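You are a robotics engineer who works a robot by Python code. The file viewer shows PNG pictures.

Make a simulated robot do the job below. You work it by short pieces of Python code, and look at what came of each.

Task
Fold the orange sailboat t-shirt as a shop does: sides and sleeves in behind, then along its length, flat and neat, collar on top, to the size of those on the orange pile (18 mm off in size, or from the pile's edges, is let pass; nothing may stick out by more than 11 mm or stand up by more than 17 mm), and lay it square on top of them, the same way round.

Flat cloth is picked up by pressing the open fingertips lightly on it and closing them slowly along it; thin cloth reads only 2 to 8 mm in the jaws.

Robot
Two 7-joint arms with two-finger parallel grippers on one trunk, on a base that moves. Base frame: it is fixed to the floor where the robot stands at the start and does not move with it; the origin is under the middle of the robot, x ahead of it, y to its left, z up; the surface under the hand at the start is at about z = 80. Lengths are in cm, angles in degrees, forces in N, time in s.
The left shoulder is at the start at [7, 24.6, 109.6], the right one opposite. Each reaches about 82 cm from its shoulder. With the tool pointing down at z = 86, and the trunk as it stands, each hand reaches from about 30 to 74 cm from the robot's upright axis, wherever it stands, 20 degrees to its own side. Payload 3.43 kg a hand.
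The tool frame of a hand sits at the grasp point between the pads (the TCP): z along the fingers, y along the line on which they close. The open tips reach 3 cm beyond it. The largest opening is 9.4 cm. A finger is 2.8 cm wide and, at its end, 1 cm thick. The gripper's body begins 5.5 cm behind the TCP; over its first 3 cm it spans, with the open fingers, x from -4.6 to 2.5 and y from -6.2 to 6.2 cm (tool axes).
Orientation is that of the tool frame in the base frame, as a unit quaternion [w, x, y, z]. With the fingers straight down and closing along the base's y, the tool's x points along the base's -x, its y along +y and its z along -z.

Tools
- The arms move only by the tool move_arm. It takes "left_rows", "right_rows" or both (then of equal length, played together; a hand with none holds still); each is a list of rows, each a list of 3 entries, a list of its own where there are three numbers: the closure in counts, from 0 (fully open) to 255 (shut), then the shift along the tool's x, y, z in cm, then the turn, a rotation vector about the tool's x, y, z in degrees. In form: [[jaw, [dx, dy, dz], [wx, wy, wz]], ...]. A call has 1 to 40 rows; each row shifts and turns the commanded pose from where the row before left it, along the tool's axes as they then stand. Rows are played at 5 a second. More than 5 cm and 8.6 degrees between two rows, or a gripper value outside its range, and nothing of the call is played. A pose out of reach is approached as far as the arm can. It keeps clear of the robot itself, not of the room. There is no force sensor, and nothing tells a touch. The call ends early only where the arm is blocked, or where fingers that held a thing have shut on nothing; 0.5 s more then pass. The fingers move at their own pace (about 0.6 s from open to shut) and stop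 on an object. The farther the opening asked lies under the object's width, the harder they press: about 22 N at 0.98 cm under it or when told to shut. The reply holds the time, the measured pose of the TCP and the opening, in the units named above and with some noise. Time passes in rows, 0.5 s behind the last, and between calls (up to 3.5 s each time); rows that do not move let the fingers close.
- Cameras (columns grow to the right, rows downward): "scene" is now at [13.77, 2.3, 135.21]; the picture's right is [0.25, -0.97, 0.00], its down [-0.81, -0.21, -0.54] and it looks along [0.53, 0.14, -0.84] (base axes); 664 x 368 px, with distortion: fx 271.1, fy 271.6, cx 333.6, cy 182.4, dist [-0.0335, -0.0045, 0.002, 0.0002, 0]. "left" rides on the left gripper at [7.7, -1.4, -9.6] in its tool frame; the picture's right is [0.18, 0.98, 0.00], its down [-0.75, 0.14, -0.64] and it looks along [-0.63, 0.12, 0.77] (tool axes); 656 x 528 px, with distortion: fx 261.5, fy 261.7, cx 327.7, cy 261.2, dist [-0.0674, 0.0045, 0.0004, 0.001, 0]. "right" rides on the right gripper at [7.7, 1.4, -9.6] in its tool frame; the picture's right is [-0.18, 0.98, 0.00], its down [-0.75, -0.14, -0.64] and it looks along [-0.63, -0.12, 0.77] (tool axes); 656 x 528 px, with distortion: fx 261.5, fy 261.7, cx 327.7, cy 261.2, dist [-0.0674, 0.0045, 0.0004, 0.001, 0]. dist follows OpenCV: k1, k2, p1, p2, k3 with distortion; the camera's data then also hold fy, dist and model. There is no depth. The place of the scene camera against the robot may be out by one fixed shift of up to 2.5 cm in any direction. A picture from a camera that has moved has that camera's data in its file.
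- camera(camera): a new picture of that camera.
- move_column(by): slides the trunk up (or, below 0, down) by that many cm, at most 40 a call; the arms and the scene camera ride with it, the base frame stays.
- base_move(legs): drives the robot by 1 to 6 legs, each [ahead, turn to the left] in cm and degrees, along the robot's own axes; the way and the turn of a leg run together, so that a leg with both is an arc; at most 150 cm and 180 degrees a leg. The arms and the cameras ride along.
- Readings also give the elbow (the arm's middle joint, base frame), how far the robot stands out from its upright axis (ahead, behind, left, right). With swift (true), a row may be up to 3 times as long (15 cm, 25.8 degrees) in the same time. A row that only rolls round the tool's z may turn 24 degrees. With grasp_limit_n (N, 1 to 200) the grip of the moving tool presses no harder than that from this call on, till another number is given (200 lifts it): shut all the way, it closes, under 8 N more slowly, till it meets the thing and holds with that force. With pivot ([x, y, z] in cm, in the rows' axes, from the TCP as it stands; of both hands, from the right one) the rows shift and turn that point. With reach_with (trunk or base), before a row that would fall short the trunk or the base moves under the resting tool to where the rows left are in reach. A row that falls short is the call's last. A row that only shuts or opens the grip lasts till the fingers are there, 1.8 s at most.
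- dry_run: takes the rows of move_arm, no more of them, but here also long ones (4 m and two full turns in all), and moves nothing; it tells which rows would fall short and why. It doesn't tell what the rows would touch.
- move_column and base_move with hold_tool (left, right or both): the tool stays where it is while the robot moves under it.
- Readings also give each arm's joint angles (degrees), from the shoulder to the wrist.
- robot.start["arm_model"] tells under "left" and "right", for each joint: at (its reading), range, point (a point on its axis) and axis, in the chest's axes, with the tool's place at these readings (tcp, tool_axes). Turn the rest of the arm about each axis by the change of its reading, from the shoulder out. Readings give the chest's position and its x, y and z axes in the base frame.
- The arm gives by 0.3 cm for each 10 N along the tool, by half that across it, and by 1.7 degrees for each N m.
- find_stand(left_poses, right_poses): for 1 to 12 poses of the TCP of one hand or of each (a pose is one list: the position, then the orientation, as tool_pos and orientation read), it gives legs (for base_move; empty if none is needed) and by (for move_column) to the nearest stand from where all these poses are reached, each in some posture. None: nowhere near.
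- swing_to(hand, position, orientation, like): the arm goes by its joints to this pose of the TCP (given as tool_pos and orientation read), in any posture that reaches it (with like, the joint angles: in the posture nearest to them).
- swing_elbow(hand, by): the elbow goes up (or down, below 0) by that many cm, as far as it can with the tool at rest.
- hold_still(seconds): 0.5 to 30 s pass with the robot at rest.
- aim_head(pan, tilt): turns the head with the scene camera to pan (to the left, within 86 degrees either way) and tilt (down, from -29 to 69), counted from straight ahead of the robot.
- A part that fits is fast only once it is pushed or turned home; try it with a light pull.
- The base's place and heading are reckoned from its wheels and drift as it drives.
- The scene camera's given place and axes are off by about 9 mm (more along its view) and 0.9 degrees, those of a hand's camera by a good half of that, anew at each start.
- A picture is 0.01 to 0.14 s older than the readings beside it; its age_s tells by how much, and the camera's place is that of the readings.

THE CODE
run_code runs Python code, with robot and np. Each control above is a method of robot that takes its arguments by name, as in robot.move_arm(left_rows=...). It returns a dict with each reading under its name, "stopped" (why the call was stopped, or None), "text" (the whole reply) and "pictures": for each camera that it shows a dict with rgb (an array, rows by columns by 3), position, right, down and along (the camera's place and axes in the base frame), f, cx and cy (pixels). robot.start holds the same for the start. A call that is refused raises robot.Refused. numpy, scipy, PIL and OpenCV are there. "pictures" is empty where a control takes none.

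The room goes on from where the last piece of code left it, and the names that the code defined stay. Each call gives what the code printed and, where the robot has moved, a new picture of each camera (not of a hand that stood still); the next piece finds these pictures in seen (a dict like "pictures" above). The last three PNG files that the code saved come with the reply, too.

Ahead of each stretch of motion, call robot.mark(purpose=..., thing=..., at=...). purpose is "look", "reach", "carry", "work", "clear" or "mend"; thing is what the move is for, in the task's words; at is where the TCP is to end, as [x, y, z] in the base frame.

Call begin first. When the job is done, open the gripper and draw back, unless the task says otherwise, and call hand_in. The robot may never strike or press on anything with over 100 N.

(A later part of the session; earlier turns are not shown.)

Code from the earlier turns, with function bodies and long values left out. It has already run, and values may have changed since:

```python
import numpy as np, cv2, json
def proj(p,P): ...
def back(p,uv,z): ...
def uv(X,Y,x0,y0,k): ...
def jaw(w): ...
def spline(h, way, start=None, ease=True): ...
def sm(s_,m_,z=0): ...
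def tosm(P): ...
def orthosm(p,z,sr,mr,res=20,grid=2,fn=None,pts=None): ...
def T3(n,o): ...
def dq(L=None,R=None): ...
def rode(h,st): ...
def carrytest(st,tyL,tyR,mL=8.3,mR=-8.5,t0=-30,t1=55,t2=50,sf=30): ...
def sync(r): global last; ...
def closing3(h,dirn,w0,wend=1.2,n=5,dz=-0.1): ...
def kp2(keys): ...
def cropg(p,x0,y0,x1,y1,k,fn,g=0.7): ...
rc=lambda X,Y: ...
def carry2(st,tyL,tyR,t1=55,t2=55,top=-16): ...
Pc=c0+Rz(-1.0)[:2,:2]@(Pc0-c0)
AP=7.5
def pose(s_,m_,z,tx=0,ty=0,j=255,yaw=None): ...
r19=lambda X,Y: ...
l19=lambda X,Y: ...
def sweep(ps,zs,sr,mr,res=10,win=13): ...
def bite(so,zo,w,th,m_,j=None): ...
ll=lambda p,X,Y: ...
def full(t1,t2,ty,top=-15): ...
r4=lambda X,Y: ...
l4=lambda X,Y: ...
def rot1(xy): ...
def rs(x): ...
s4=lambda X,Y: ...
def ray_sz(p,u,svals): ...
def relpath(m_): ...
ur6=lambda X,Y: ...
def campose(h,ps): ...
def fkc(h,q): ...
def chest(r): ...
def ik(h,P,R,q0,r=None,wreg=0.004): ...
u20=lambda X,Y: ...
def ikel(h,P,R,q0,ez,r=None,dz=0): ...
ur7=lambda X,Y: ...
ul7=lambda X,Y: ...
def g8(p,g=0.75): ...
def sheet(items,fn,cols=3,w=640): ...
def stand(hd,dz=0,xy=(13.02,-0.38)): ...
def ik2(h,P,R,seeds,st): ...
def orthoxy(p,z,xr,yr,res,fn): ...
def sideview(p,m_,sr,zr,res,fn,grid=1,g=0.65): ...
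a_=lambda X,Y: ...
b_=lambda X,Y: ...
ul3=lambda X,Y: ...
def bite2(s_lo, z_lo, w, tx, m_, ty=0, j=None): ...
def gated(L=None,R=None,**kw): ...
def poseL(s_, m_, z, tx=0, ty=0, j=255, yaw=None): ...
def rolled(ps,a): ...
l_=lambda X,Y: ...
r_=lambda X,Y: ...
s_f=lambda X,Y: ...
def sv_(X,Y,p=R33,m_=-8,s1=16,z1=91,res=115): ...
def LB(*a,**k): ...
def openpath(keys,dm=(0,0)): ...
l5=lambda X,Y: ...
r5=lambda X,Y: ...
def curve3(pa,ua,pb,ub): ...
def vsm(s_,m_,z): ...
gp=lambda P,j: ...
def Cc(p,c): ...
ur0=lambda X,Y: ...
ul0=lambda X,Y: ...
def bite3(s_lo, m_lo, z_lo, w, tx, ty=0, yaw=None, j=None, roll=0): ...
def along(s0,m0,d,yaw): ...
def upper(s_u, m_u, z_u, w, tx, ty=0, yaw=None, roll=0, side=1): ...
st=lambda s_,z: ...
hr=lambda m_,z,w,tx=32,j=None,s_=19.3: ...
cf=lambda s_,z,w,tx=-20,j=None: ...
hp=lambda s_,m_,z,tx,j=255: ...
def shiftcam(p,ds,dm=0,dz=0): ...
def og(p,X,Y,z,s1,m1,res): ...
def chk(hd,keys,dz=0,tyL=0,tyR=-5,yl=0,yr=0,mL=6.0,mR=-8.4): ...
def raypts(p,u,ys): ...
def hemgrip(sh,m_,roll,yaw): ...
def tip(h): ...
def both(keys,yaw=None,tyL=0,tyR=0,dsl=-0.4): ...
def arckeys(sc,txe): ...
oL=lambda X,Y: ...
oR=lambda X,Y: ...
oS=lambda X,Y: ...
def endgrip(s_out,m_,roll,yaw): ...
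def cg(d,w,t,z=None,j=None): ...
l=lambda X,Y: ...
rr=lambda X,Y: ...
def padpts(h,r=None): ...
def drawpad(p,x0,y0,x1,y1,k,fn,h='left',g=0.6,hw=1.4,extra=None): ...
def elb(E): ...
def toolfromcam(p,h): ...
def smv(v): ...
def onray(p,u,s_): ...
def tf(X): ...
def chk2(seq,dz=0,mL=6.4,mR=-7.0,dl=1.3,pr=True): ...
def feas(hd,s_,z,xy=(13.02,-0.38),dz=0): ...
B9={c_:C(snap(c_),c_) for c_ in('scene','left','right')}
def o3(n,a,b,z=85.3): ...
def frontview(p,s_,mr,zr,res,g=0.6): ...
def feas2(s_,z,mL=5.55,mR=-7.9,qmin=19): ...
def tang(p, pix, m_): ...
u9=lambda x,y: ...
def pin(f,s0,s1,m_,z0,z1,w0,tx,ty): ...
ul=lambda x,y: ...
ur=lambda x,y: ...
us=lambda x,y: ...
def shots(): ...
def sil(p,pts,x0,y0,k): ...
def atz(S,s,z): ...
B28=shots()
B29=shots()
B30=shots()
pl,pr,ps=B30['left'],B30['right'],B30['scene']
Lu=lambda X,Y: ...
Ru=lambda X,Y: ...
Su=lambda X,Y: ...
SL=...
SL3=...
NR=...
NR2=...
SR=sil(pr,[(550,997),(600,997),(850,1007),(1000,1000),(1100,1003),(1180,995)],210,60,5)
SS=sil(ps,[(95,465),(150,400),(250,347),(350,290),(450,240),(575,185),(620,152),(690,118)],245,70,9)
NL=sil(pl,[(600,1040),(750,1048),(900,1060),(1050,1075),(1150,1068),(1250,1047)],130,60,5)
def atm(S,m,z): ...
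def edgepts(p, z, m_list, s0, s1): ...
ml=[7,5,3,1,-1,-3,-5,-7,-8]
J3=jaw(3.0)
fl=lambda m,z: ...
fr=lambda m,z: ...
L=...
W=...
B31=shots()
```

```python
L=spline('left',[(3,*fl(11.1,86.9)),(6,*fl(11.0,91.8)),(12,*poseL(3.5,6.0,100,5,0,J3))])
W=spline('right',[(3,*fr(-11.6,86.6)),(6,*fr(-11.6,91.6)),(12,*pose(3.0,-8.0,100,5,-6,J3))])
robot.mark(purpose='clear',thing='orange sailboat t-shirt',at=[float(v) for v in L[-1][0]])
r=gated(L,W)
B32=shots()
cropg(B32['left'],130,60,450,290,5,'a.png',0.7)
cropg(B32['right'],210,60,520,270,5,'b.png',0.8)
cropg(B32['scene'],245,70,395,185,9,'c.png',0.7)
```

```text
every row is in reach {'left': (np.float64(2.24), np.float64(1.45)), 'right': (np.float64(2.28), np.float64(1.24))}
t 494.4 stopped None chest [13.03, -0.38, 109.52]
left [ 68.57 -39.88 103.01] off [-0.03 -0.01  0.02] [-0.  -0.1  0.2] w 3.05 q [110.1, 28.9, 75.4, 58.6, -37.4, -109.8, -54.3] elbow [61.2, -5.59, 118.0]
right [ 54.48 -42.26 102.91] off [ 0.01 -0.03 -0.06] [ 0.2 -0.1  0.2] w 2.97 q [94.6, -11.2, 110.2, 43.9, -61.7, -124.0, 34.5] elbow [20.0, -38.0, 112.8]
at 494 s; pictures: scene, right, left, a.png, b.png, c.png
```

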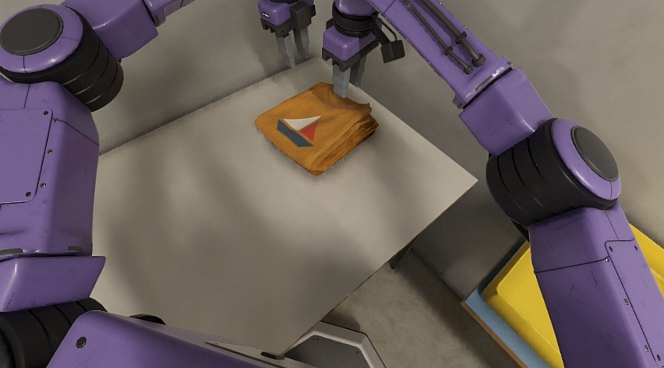

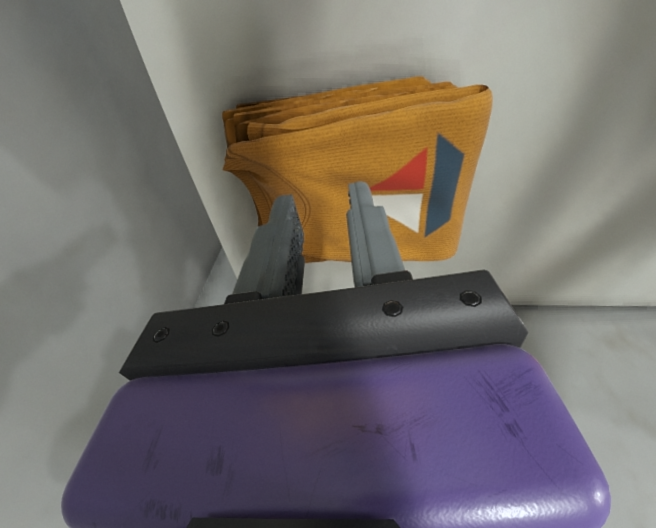

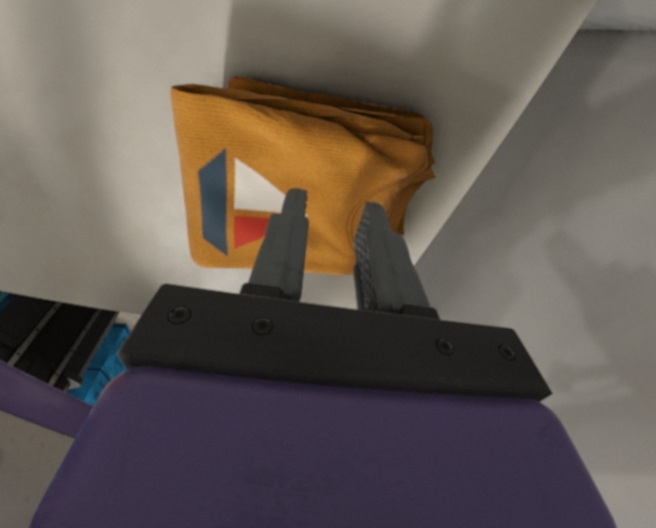

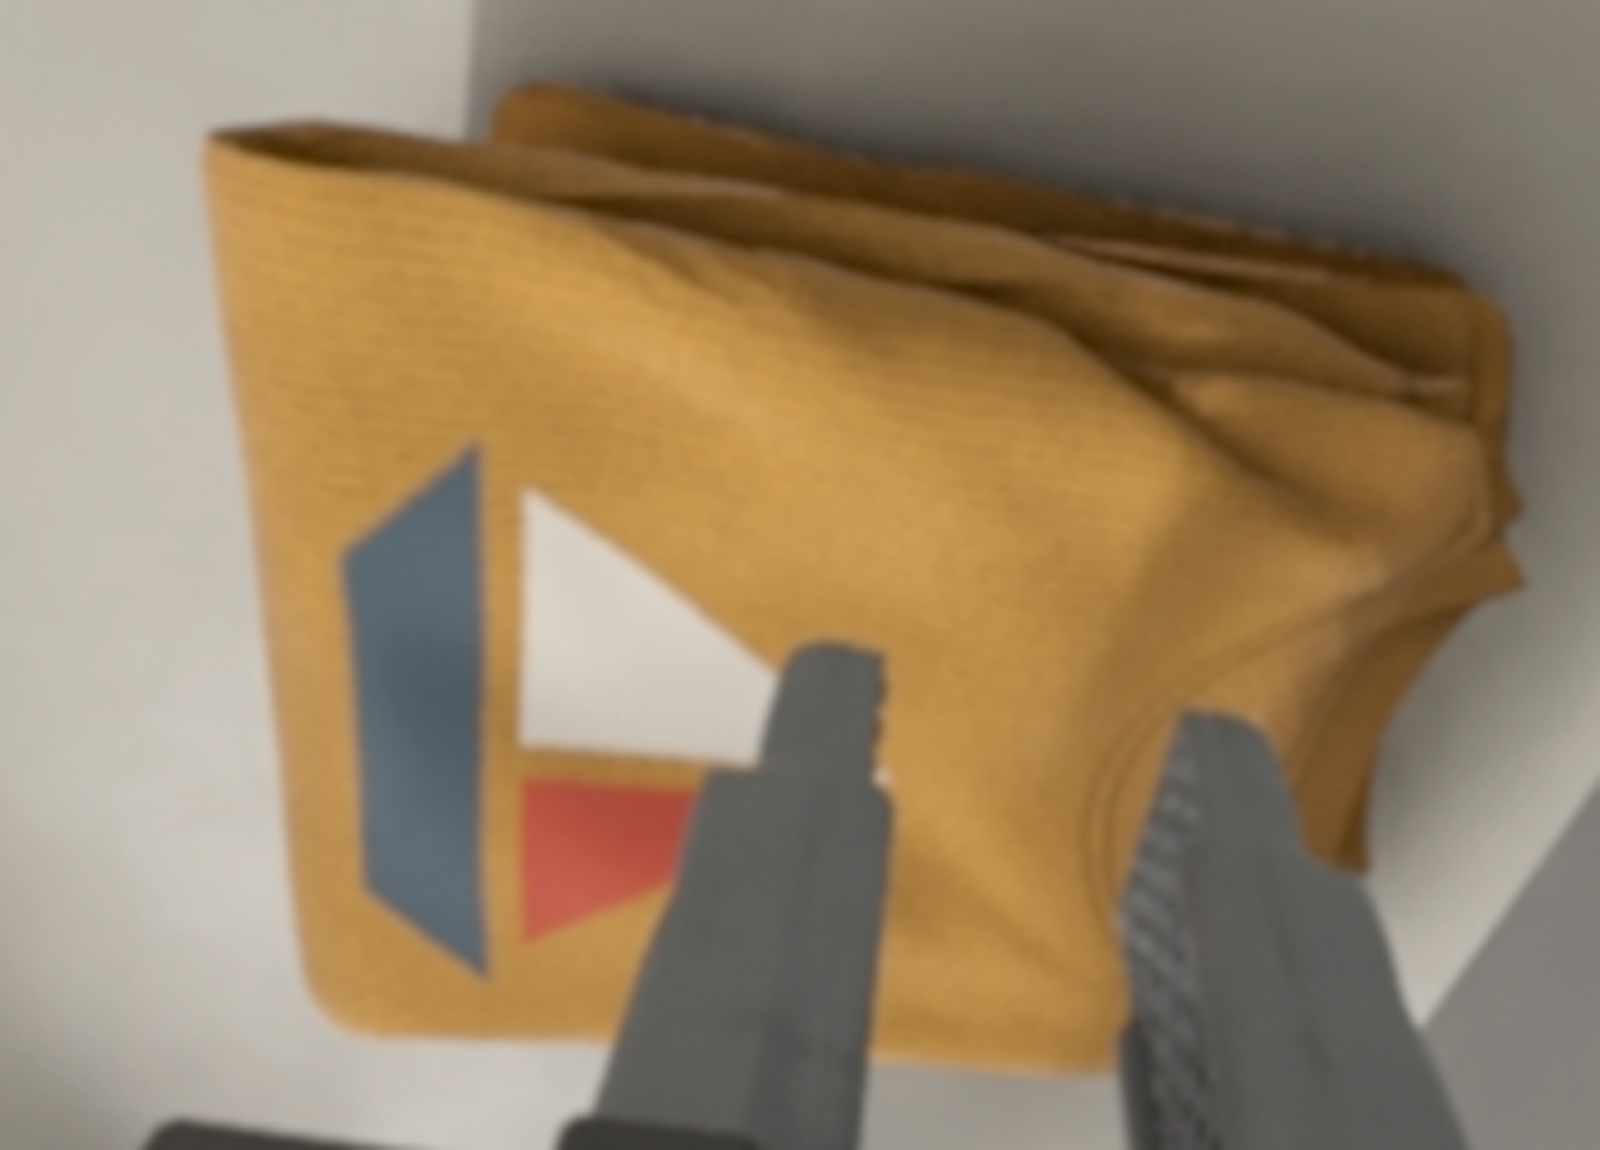

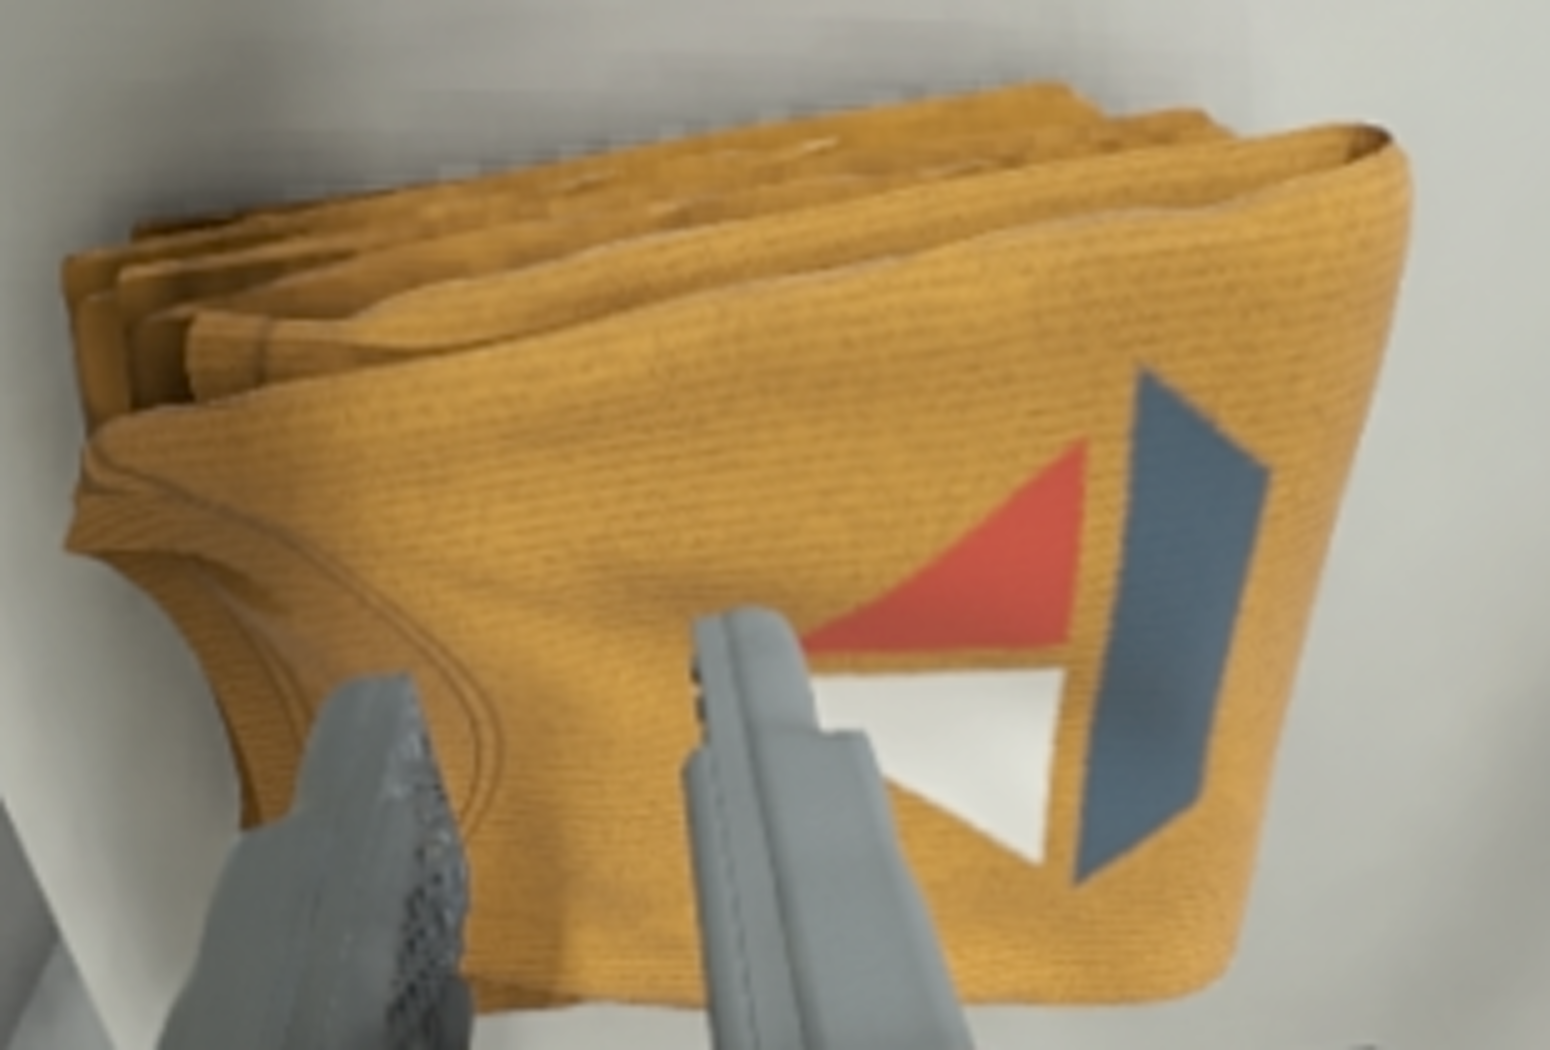

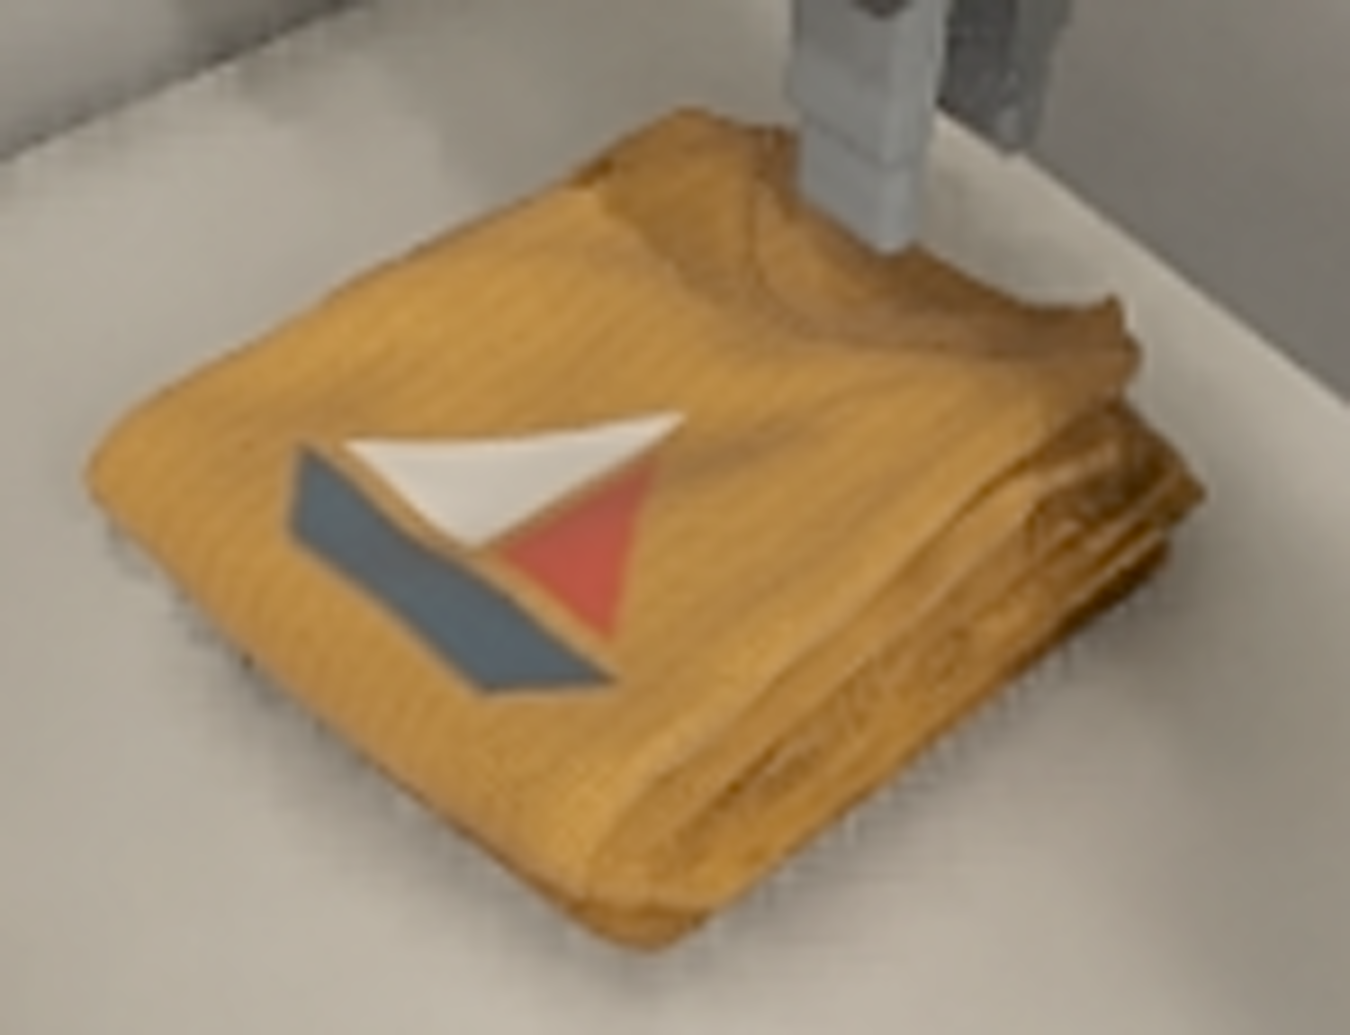

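```python
pl,pr,ps=B32['left'],B32['right'],B32['scene']
T3('hull far top',[Lu(480,438),Ru(1074,888),Su(300,442)])
T3('hull far bot',[Lu(342,555),Ru(1201,799),Su(288,533)])
T3('hull near top',[Lu(490,985),Ru(1140,363),Su(617,683)])
T3('hull near bot',[Lu(365,887),Ru(1273,470),Su(483,693)])
T3('sail mid',[Lu(520,748),Ru(1063,668),Su(475,548)])
T3('near tip',[Ru(65,547),Su(1117,296)])
SL=sil(pl,[(215,138),(300,163),(430,178),(570,205),(700,235),(800,257),(900,283),(1040,320),(1120,365),(1220,372),(1350,392),(1470,428)],130,60,5)
SL3=sil(pl,[(220,130),(320,121),(450,143),(600,160),(750,192),(900,210),(1000,228),(1150,275),(1280,305),(1400,375),(1465,378)],130,60,5)
NR=sil(pr,[(105,420),(200,402),(330,375),(520,338),(700,292),(850,266),(1000,232),(1120,210),(1220,207),(1340,172)],210,60,5)
NR2=sil(pr,[(190,315),(260,314),(340,320),(420,288),(600,243),(750,215),(900,186),(1050,163),(1240,138),(1360,123)],210,60,5)
SR=sil(pr,[(480,1012),(600,1002),(700,1003),(960,1003),(1100,1005),(1180,997)],210,60,5)
SS=sil(ps,[(90,468),(150,400),(250,345),(350,287),(450,235),(570,183),(620,150),(688,107)],245,70,9)
for s in(14,12,10,8,6,4,2,0,-2,-4,-5):
    a,b,c,d=atz(SL,s,88.4),atz(SL3,s,86.9),atz(NR,s,88.2),atz(NR2,s,86.7)
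    print(s,'far top %.2f low %.2f (%.2f) | near top %.2f low %.2f (%.2f) |'%(a,b,b-a,c,d,c-d),
      ' | '.join(n+' '+' '.join('%5.2f'%atz(S,s,z) for z in zs) for n,S,zs in(('R',SR,(88.5,89,89.5)),('S',SS,(88.5,89,89.5)))))
for n,p in(('L',pl),('R',pr)): print(n,np.array(edgepts(p,87.4,ml,15.0,17.3)))
orthosm(pr,88.0,(-12,19),(-13,12),res=35,grid=2,fn='a.png')
orthosm(pl,88.0,(-12,19),(-13,12),res=35,grid=2,fn='b.png')
```

```text
hull far top [11.46  4.98] z 89.04 err 0.5
hull far bot [13.9   2.61] z 89.18 err 0.3
hull near top [11.71 -6.96] z 89.22 err 0.4
hull near bot [14.17 -4.73] z 89.13 err 0.3
sail mid [10.88 -0.99] z 88.96 err 0.7
near tip [-9.15 -5.96] z 87.47 err 0.2
14 far top 8.68 low 9.08 (0.40) | near top -9.08 low -9.49 (0.41) | R  9.74  9.17  8.61 | S  9.13  8.72  8.31
12 far top 8.74 low 9.09 (0.34) | near top -9.03 low -9.52 (0.49) | R  9.70  9.16  8.62 | S  9.41  8.89  8.37
10 far top 8.69 low 9.19 (0.50) | near top -9.05 low -9.54 (0.50) | R  9.41  8.87  8.33 | S  9.22  8.70  8.19
8 far top 8.59 low 9.15 (0.56) | near top -8.93 low -9.55 (0.62) | R  9.14  8.60  8.06 | S  9.09  8.57  8.06
6 far top 8.51 low 9.22 (0.71) | near top -8.86 low -9.50 (0.65) | R  8.90  8.36  7.81 | S  8.94  8.41  7.88
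4 far top 8.38 low 9.31 (0.93) | near top -8.80 low -9.48 (0.68) | R  8.65  8.11  7.57 | S  8.70  8.17  7.64
2 far top 8.18 low 9.23 (1.06) | near top -8.65 low -9.43 (0.77) | R  8.40  7.86  7.31 | S  8.38  7.81  7.25
0 far top 7.91 low 9.08 (1.18) | near top -8.59 low -9.32 (0.73) | R  8.12  7.58  7.04 | S  7.95  7.39  6.82
-2 far top 8.08 low 9.06 (0.99) | near top -8.57 low -9.04 (0.47) | R  8.08  7.55  7.03 | S  7.73  7.26  6.78
-4 far top 8.11 low 8.57 (0.47) | near top -8.54 low -9.45 (0.91) | R   nan   nan   nan | S  7.72  7.24  6.75
-5 far top 8.04 low 8.35 (0.31) | near top -8.53 low nan (nan) | R   nan   nan   nan | S  7.70  7.22   nan
L [16.16 16.14 16.06 16.1  16.18 16.24 16.36 16.44 16.44]
R [16.1  16.04 16.02 16.08 16.14 16.24 16.4  16.46 16.44]
at 494 s; pictures: a.png, b.png
```

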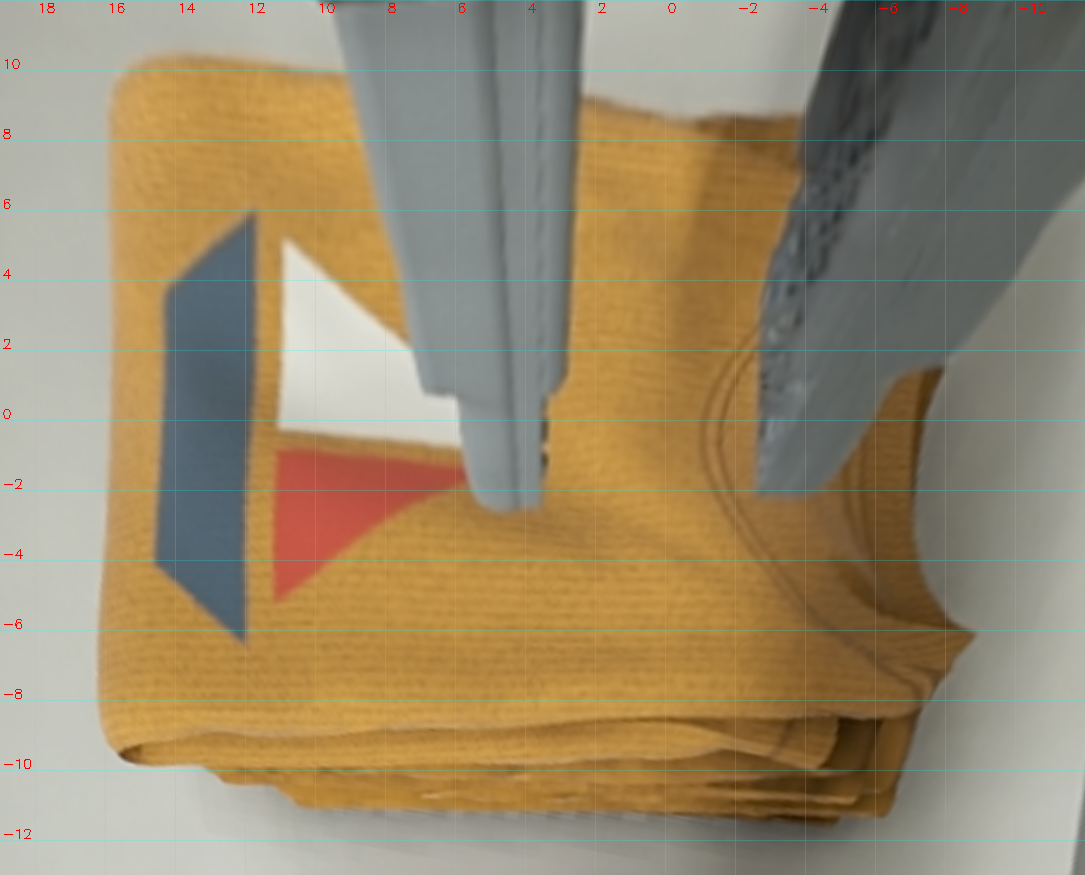

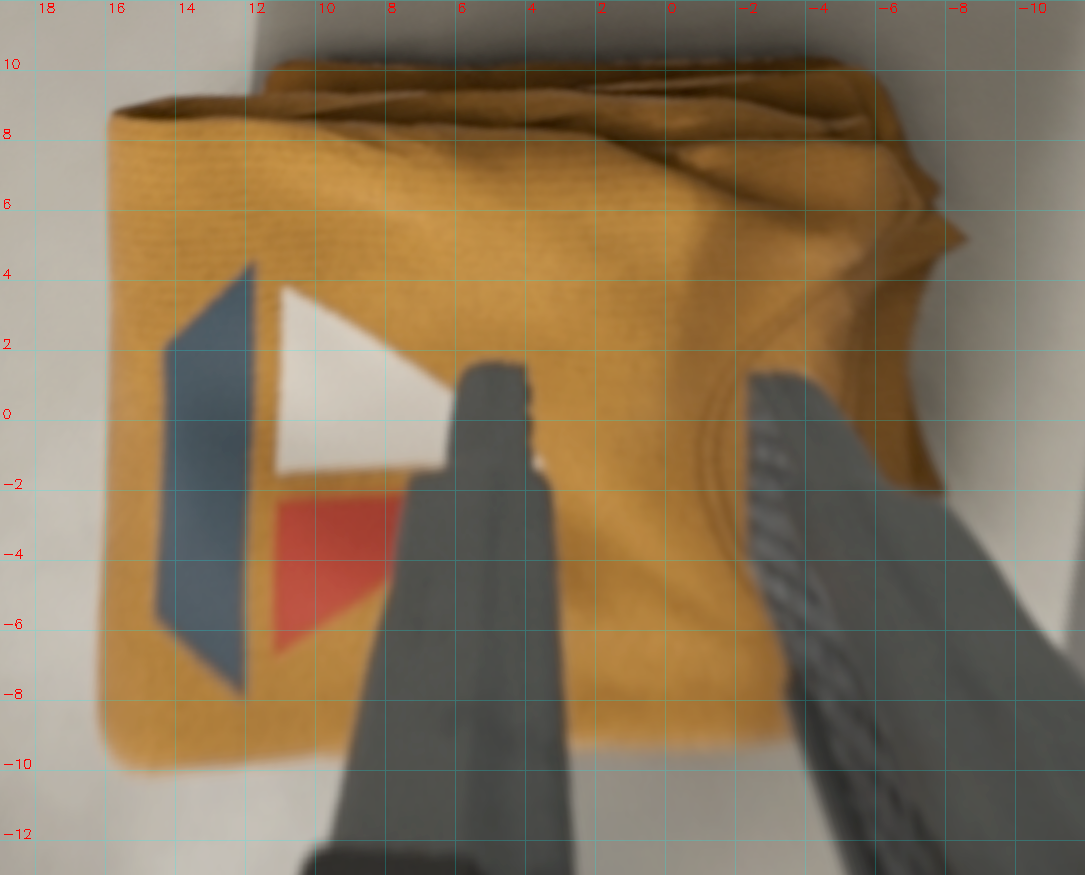

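```python
def atplane(p,u,m):
    A=back(p,np.array([u]),80.0)[0]; B=back(p,np.array([u]),90.0)[0]; a,b=tosm(A),tosm(B); t=(m-a[1])/(b[1]-a[1])
    return round(a[0]+t*(b[0]-a[0]),2),round(80+10*t,2)
p=B31['left']; print(tosm(p['position']),p['position'][2])
for n,X,ms in(('pile top fold far',(341,418),(8.0,8.4,8.8)),('pile 2nd',(473,388),(8.0,8.5,9)),('pile 3rd',(490,330),(8.5,9,9.5)),('mine',(180,490),(8.4,8.7,9.0))):
    print(n,[atplane(p,uv(*X,20,60,3),m) for m in ms])
p=B31['right']; print(tosm(p['position']),p['position'][2])
for n,X,ms in(('pile top fold near',(1323,358),(-9.0,-9.4,-9.8)),('pile 2nd',(1178,305),(-9.0,-9.4,-9.8)),('mine',(1499,410),(-8.8,-9.2,-9.5))):
    print(n,[atplane(p,uv(*X,130,60,3),m) for m in ms])
T3('pile tip far',[(B32['left'],uv(1522,512,130,60,5)),(B31['left'],uv(1372,560,20,60,3))])
T3('pile near fold corner',[(B31['right'],uv(1323,358,130,60,3)),(B28['right'],uv(1380,475,130,60,3)),(B29['right'],uv(1448,360,130,60,3))])
cropg(B31['right'],480,130,650,250,8,'a.png',0.8)
cropg(B31['left'],60,140,260,270,7,'b.png',0.6)
cropg(B32['right'],215,90,315,180,12,'c.png',0.7)
```

```text
[ 4.06098861 18.1804351 ] 98.64595049613474
pile top fold far [(np.float64(14.85), np.float64(84.71)), (np.float64(14.43), np.float64(85.25)), (np.float64(14.01), np.float64(85.8))]
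pile 2nd [(np.float64(12.68), np.float64(83.13)), (np.float64(12.26), np.float64(83.89)), (np.float64(11.83), np.float64(84.65))]
pile 3rd [(np.float64(12.85), np.float64(81.38)), (np.float64(12.39), np.float64(82.27)), (np.float64(11.94), np.float64(83.16))]
mine [(np.float64(16.1), np.float64(87.83)), (np.float64(15.73), np.float64(88.17)), (np.float64(15.37), np.float64(88.5))]
[  0.9759517  -19.58561268] 98.07060390857443
pile top fold near [(np.float64(14.07), np.float64(85.66)), (np.float64(13.58), np.float64(86.13)), (np.float64(13.08), np.float64(86.6))]
pile 2nd [(np.float64(12.41), np.float64(83.24)), (np.float64(11.98), np.float64(83.8)), (np.float64(11.55), np.float64(84.36))]
mine [(np.float64(16.4), np.float64(87.57)), (np.float64(15.83), np.float64(87.96)), (np.float64(15.4), np.float64(88.25))]
pile tip far [-11.06   5.14] z 82.4 err 0.2
pile near fold corner [14.18 -8.96] z 85.57 err 1.3
at 494 s; pictures: a.png, b.png, c.png
```

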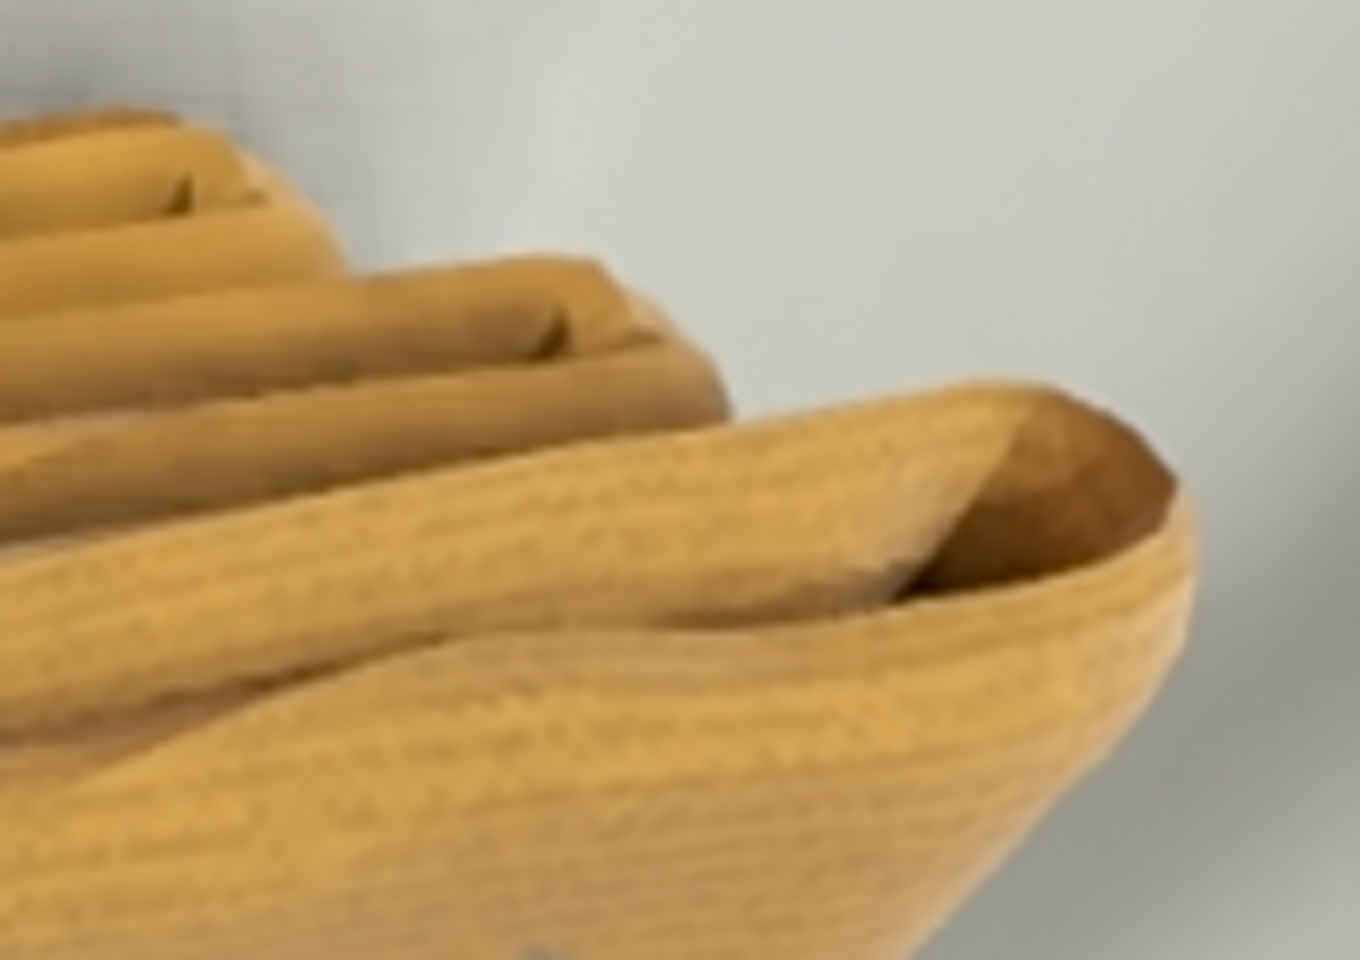

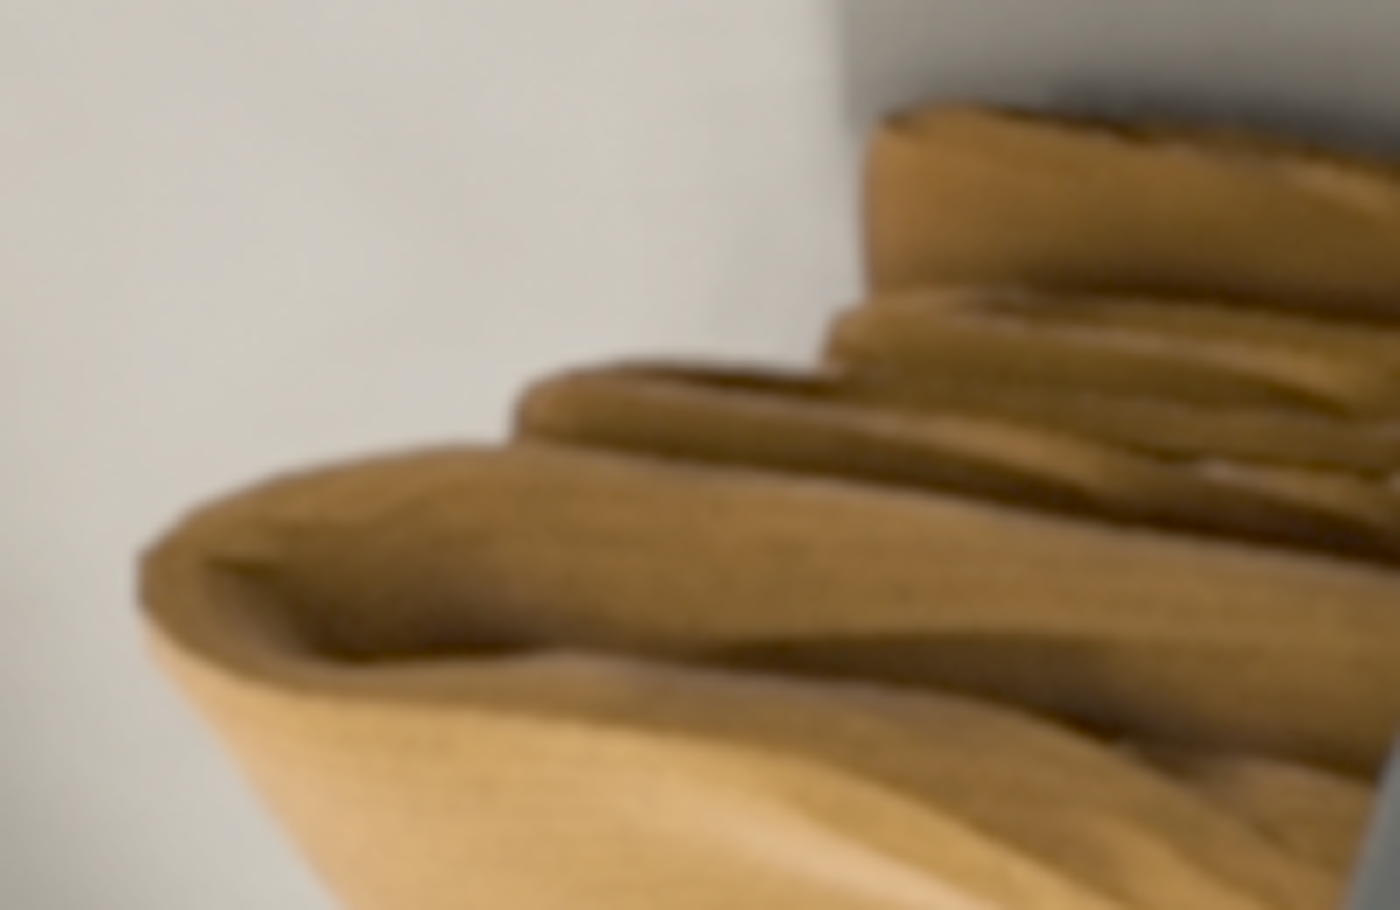

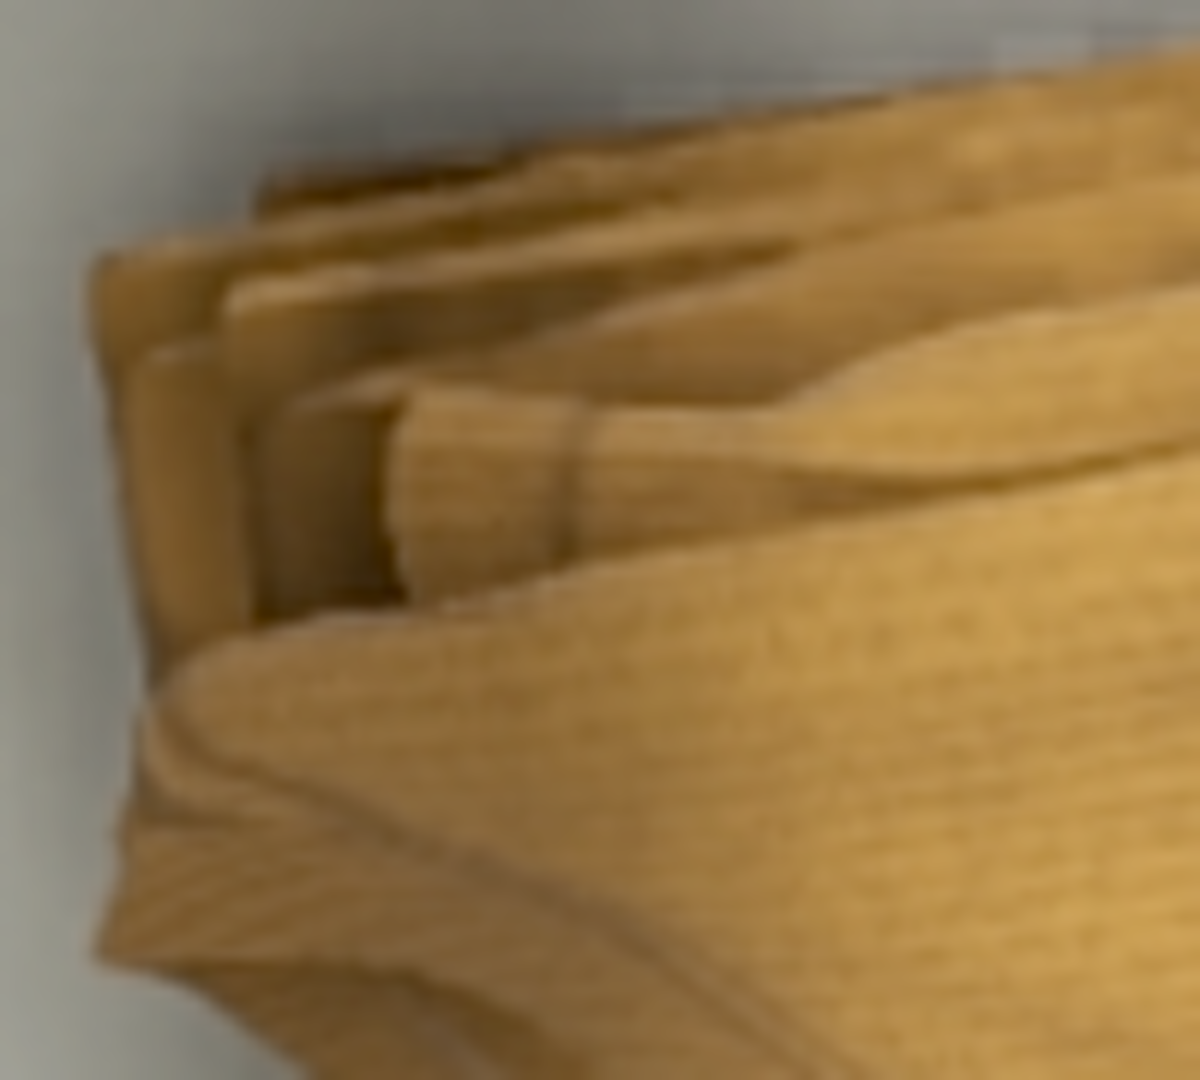

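```python
def ispic(x): return isinstance(x,dict) and 'rgb' in x and 'position' in x
found=[]
for k,v in list(globals().items()):
    if ispic(v): found.append((k,None,v))
    elif isinstance(v,dict):
        for c,w in v.items():
            if ispic(w): found.append((k,c,w))
print(Pc,AP,len(found))
for k,c,p in found:
    u=proj(p,np.array([sm(2,0,84)]))[0] if 'dist' in p else None
    if u is not None and 0<u[0]<p['rgb'].shape[1] and 0<u[1]<p['rgb'].shape[0]:
        print(k,c,tosm(p['position']).round(0),p['position'][2].round(0),u.round(0))
```

```text
223.]
A45 right [  4. -13.] 95.0 [ 83. 170.]
A46 left [18. 13.] 111.0 [492. 223.]
A46 right [  7. -11.] 92.0 [ 20. 227.]
A47 scene [ 38. -35.] 134.0 [330. 123.]
A47 left [19. 13.] 111.0 [498. 223.]
A47 right [ 19. -18.] 108.0 [140. 194.]
A48 scene [ 38. -35.] 134.0 [330. 123.]
A48 left [32. 13.] 115.0 [642. 282.]
A48 right [ 33. -18.] 113.0 [ 17. 257.]
A49 scene [ 38. -35.] 134.0 [330. 123.]
A50 scene [ 49. -31.] 134.0 [550. 201.]
A50 right [ 23. -15.] 107.0 [159. 221.]
A51 scene [ 49. -31.] 134.0 [550. 201.]
A51 right [ 20. -15.] 97.0 [ 99. 360.]
pr0 None [ 23. -15.] 107.0 [159. 221.]
A52 right [ 22. -14.] 94.0 [ 12. 469.]
A53 right [ 21. -14.] 95.0 [ 48. 413.]
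A54 scene [ 49. -31.] 134.0 [550. 201.]
A54 right [ 21. -14.] 99.0 [ 81. 398.]
A55 scene [ 49. -31.] 134.0 [550. 201.]
A55 right [ 19. -13.] 94.0 [ 29. 443.]
A56 scene [ 49. -31.] 134.0 [550. 201.]
A56 right [ 18. -12.] 94.0 [ 47. 430.]
A57 scene [ 49. -31.] 134.0 [550. 201.]
A57 right [ 25. -10.] 97.0 [ 64. 260.]
A58 scene [ 49. -31.] 134.0 [550. 201.]
A59 scene [ 49. -31.] 134.0 [550. 201.]
A60 scene [ 49. -31.] 134.0 [550. 201.]
A61 scene [ 49. -31.] 134.0 [551. 201.]
A61 left [59. 23.] 99.0 [316. 476.]
A62 scene [ 49. -31.] 134.0 [550. 201.]
A63 scene [ 49. -31.] 134.0 [550. 201.]
A64 scene [ 49. -31.] 134.0 [550. 201.]
A64 left [47. 15.] 106.0 [458. 323.]
A64 right [ 22. -17.] 101.0 [190. 237.]
A65 scene [ 49. -31.] 134.0 [550. 201.]
A65 left [47. 15.] 106.0 [458. 323.]
A65 right [ 22. -17.] 101.0 [190. 237.]
L_ None [ 4. 13.] 112.0 [292. 187.]
S_ None [ 38. -35.] 134.0 [322. 123.]
Sc None [ 48. -31.] 134.0 [546. 200.]
B1 left [58. 13.] 92.0 [492.  65.]
B1 right [ 56. -16.] 97.0 [ 63. 190.]
A66 scene [ 49. -31.] 134.0 [550. 201.]
A66 left [48.  3.] 94.0 [590. 384.]
A67 scene [ 49. -31.] 134.0 [550. 201.]
A67 left [62.  5.] 102.0 [481. 357.]
A68 scene [ 49. -31.] 134.0 [550. 201.]
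A68 left [56.  1.] 98.0 [541. 326.]
A69 scene [ 49. -31.] 134.0 [550. 201.]
A69 left [59. -1.] 95.0 [556. 336.]
A70 scene [ 49. -31.] 134.0 [550. 201.]
A70 left [60.  2.] 106.0 [505. 336.]
A70 right [ 22. -17.] 101.0 [189. 237.]
A71 scene [ 49. -31.] 134.0 [550. 201.]
A71 left [60.  6.] 107.0 [485. 385.]
A72 scene [ 49. -31.] 134.0 [550. 201.]
A72 left [60. 14.] 108.0 [447. 371.]
A72 right [ 22. -17.] 101.0 [190. 237.]
A73 scene [ 49. -31.] 134.0 [551. 201.]
A73 left [62. 20.] 102.0 [441. 359.]
A73 right [ 22. -17.] 101.0 [189. 237.]
A74 scene [ 49. -31.] 134.0 [550. 201.]
A74 left [62. 15.] 100.0 [465. 361.]
A75 scene [ 49. -31.] 134.0 [550. 201.]
A75 left [62.  1.] 97.0 [532. 341.]
A75 right [ 22. -17.] 101.0 [189. 237.]
A76 scene [ 49. -31.] 134.0 [550. 201.]
A76 left [64.  0.] 92.0 [525. 308.]
A77 scene [ 49. -31.] 134.0 [550. 201.]
A77 left [63. -0.] 92.0 [524. 299.]
A77 right [20. -6.] 98.0 [ 43. 251.]
A78 scene [ 49. -31.] 134.0 [550. 201.]
A78 left [49. 14.] 106.0 [474. 311.]
A78 right [ 23. -16.] 100.0 [168. 247.]
A79 scene [ 49. -31.] 134.0 [550. 201.]
A79 right [ 23. -16.] 100.0 [168. 248.]
p0 None [ 52. -44.] 134.0 [558. 167.]
A80 scene [ 49. -31.] 134.0 [550. 201.]
A80 right [ 23. -16.] 100.0 [169. 247.]
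A81 scene [ 49. -31.] 134.0 [550. 201.]
A81 left [29. 13.] 98.0 [623. 352.]
A81 right [ 30. -17.] 98.0 [ 55. 352.]
A82 left [29. 13.] 93.0 [656. 405.]
A82 right [ 29. -16.] 94.0 [ 20. 404.]
A83 scene [ 49. -31.] 134.0 [550. 201.]
A83 left [29. 13.] 98.0 [606. 343.]
A83 right [ 29. -16.] 99.0 [ 62. 344.]
A84 scene [ 49. -31.] 134.0 [550. 201.]
A84 left [30. 14.] 119.0 [418. 185.]
A84 right [ 30. -16.] 119.0 [231. 174.]
A85 scene [ 49. -31.] 134.0 [550. 201.]
A85 left [55. 15.] 97.0 [547. 233.]
A85 right [ 55. -15.] 97.0 [ 95. 211.]
A86 scene [ 49. -31.] 134.0 [550. 201.]
A86 left [59. 15.] 92.0 [528. 217.]
A86 right [ 59. -15.] 92.0 [113. 194.]
A87 scene [ 49. -31.] 134.0 [551. 201.]
A87 left [55. 15.] 100.0 [625. 279.]
A87 right [ 55. -15.] 100.0 [ 16. 256.]
A88 scene [ 49. -31.] 134.0 [550. 201.]
A88 left [58. 15.] 91.0 [595. 252.]
A88 right [ 59. -14.] 92.0 [ 58. 243.]
A89 scene [ 49. -31.] 134.0 [550. 201.]
A89 left [57. 15.] 95.0 [574. 241.]
A89 right [ 58. -14.] 96.0 [ 76. 232.]
A90 scene [ 49. -31.] 134.0 [550. 201.]
A90 left [55. 15.] 96.0 [591. 250.]
A90 right [ 58. -14.] 96.0 [ 77. 232.]
A91 scene [ 49. -31.] 134.0 [550. 201.]
A91 right [ 58. -14.] 96.0 [ 76. 232.]
A93 scene [ 49. -31.] 134.0 [550. 201.]
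A93 right [ 58. -14.] 96.0 [ 76. 232.]
A94 scene [ 49. -31.] 134.0 [550. 201.]
A94 left [59. 11.] 92.0 [645.  67.]
A94 right [ 56. -16.] 97.0 [ 63. 190.]
A95 left [56. 11.] 92.0 [579. 109.]
A95 right [ 56. -16.] 97.0 [ 63. 190.]
B2 left [60. 15.] 92.0 [471. 106.]
B2 right [ 57. -15.] 96.0 [ 69. 226.]
B3 left [59. 14.] 90.0 [451. 100.]
B3 right [ 57. -15.] 96.0 [ 69. 226.]
B4 left [60. 15.] 90.0 [454. 106.]
B5 left [58. 14.] 93.0 [561. 175.]
B5 right [ 57. -15.] 96.0 [ 69. 226.]
B6 left [58. 14.] 93.0 [595. 198.]
B6 right [ 57. -15.] 96.0 [ 69. 226.]
B7 scene [ 48. -31.] 134.0 [546. 201.]
B7 left [59. 14.] 99.0 [575. 206.]
B7 right [ 57. -14.] 98.0 [ 90. 221.]
B8 scene [ 48. -31.] 134.0 [546. 201.]
B8 left [37. 14.] 117.0 [495. 205.]
B8 right [ 37. -14.] 115.0 [157. 208.]
B9 scene [ 38. -36.] 134.0 [322. 123.]
B9 left [29. 13.] 118.0 [429. 177.]
B9 right [ 29. -16.] 116.0 [226. 180.]
B10 scene [ 38. -36.] 134.0 [322. 123.]
B10 left [ 1. 13.] 104.0 [285. 219.]
B10 right [  1. -16.] 104.0 [370. 224.]
B11 scene [ 38. -36.] 134.0 [322. 123.]
B11 left [-1. 12.] 104.0 [245. 219.]
B11 right [  1. -16.] 103.0 [382. 229.]
S2 None [ 38. -36.] 134.0 [322. 124.]
B12 scene [ 38. -36.] 134.0 [322. 123.]
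B12 left [-2. 13.] 100.0 [196. 244.]
B12 right [ -1. -16.] 100.0 [413. 247.]
B13 scene [ 38. -36.] 134.0 [322. 123.]
B13 left [-3. 12.] 101.0 [151. 242.]
B13 right [ -2. -16.] 101.0 [459. 243.]
B14 scene [ 38. -36.] 134.0 [322. 123.]
B14 left [ 1. 13.] 110.0 [250. 189.]
B14 right [  0. -16.] 110.0 [401. 186.]
B15 scene [ 38. -36.] 134.0 [322. 123.]
B15 left [28.  6.] 97.0 [372. 142.]
B15 right [  0. -16.] 110.0 [401. 186.]
Sx None [ 38. -36.] 134.0 [322. 124.]
B16 scene [ 38. -36.] 134.0 [322. 123.]
B16 left [26.  6.] 94.0 [397. 158.]
B16 right [  0. -16.] 110.0 [401. 186.]
B17 scene [ 38. -36.] 134.0 [322. 123.]
B17 left [28.  6.] 94.0 [409. 155.]
B17 right [  0. -16.] 110.0 [401. 186.]
B18 scene [ 38. -35.] 134.0 [322. 123.]
B18 left [-1. 16.] 104.0 [199. 249.]
B18 right [  0. -16.] 110.0 [400. 186.]
B19 scene [ 38. -36.] 134.0 [322. 123.]
B19 left [-1. 13.] 99.0 [170. 273.]
B19 right [  0. -16.] 110.0 [401. 186.]
B20 scene [ 38. -36.] 134.0 [322. 123.]
B20 left [ 0. 12.] 104.0 [250. 207.]
B20 right [  2. -16.] 104.0 [377. 209.]
B21 scene [ 38. -36.] 134.0 [322. 123.]
B21 left [-0. 10.] 100.0 [240. 219.]
B21 right [  1. -16.] 99.0 [383. 246.]
B22 scene [ 38. -36.] 134.0 [322. 123.]
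B22 left [-2. 11.] 102.0 [198. 219.]
B22 right [ -2. -17.] 101.0 [432. 234.]
B23 scene [ 38. -36.] 134.0 [322. 123.]
B23 left [-3. 12.] 100.0 [165. 242.]
B23 right [ -3. -16.] 100.0 [468. 248.]
B24 scene [ 38. -36.] 134.0 [322. 123.]
B24 left [ 4. 13.] 112.0 [292. 187.]
B24 right [  4. -17.] 112.0 [358. 183.]
B25 scene [ 38. -36.] 134.0 [322. 124.]
B25 left [ 4. 13.] 112.0 [292. 187.]
B25 right [  4. -17.] 112.0 [358. 183.]
B26 scene [ 38. -36.] 134.0 [322. 124.]
B26 left [ 6. 11.] 101.0 [352. 241.]
B26 right [  4. -17.] 112.0 [358. 183.]
B27 scene [ 38. -36.] 134.0 [322. 124.]
B27 left [ 6. 13.] 101.0 [346. 258.]
B27 right [  4. -17.] 112.0 [358. 183.]
B28 scene [ 38. -36.] 134.0 [322. 124.]
B28 left [ 6. 13.] 101.0 [346. 258.]
B28 right [ -1. -22.] 98.0 [399. 299.]
B29 scene [ 38. -36.] 134.0 [322. 124.]
B29 left [ 6. 13.] 101.0 [346. 258.]
B29 right [ -1. -19.] 98.0 [402. 280.]
B30 scene [ 38. -36.] 134.0 [322. 124.]
B30 left [ 6. 13.] 112.0 [321. 190.]
B30 right [  6. -17.] 112.0 [338. 186.]
B31 scene [ 38. -36.] 134.0 [322. 123.]
B31 left [ 4. 18.] 99.0 [320. 286.]
B31 right [  1. -20.] 98.0 [373. 274.]
B32 scene [ 38. -36.] 134.0 [322. 123.]
B32 left [ 6. 13.] 112.0 [321. 190.]
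B32 right [  6. -17.] 112.0 [338. 186.]
at 494 s; pictures: none, as the robot has not moved
```

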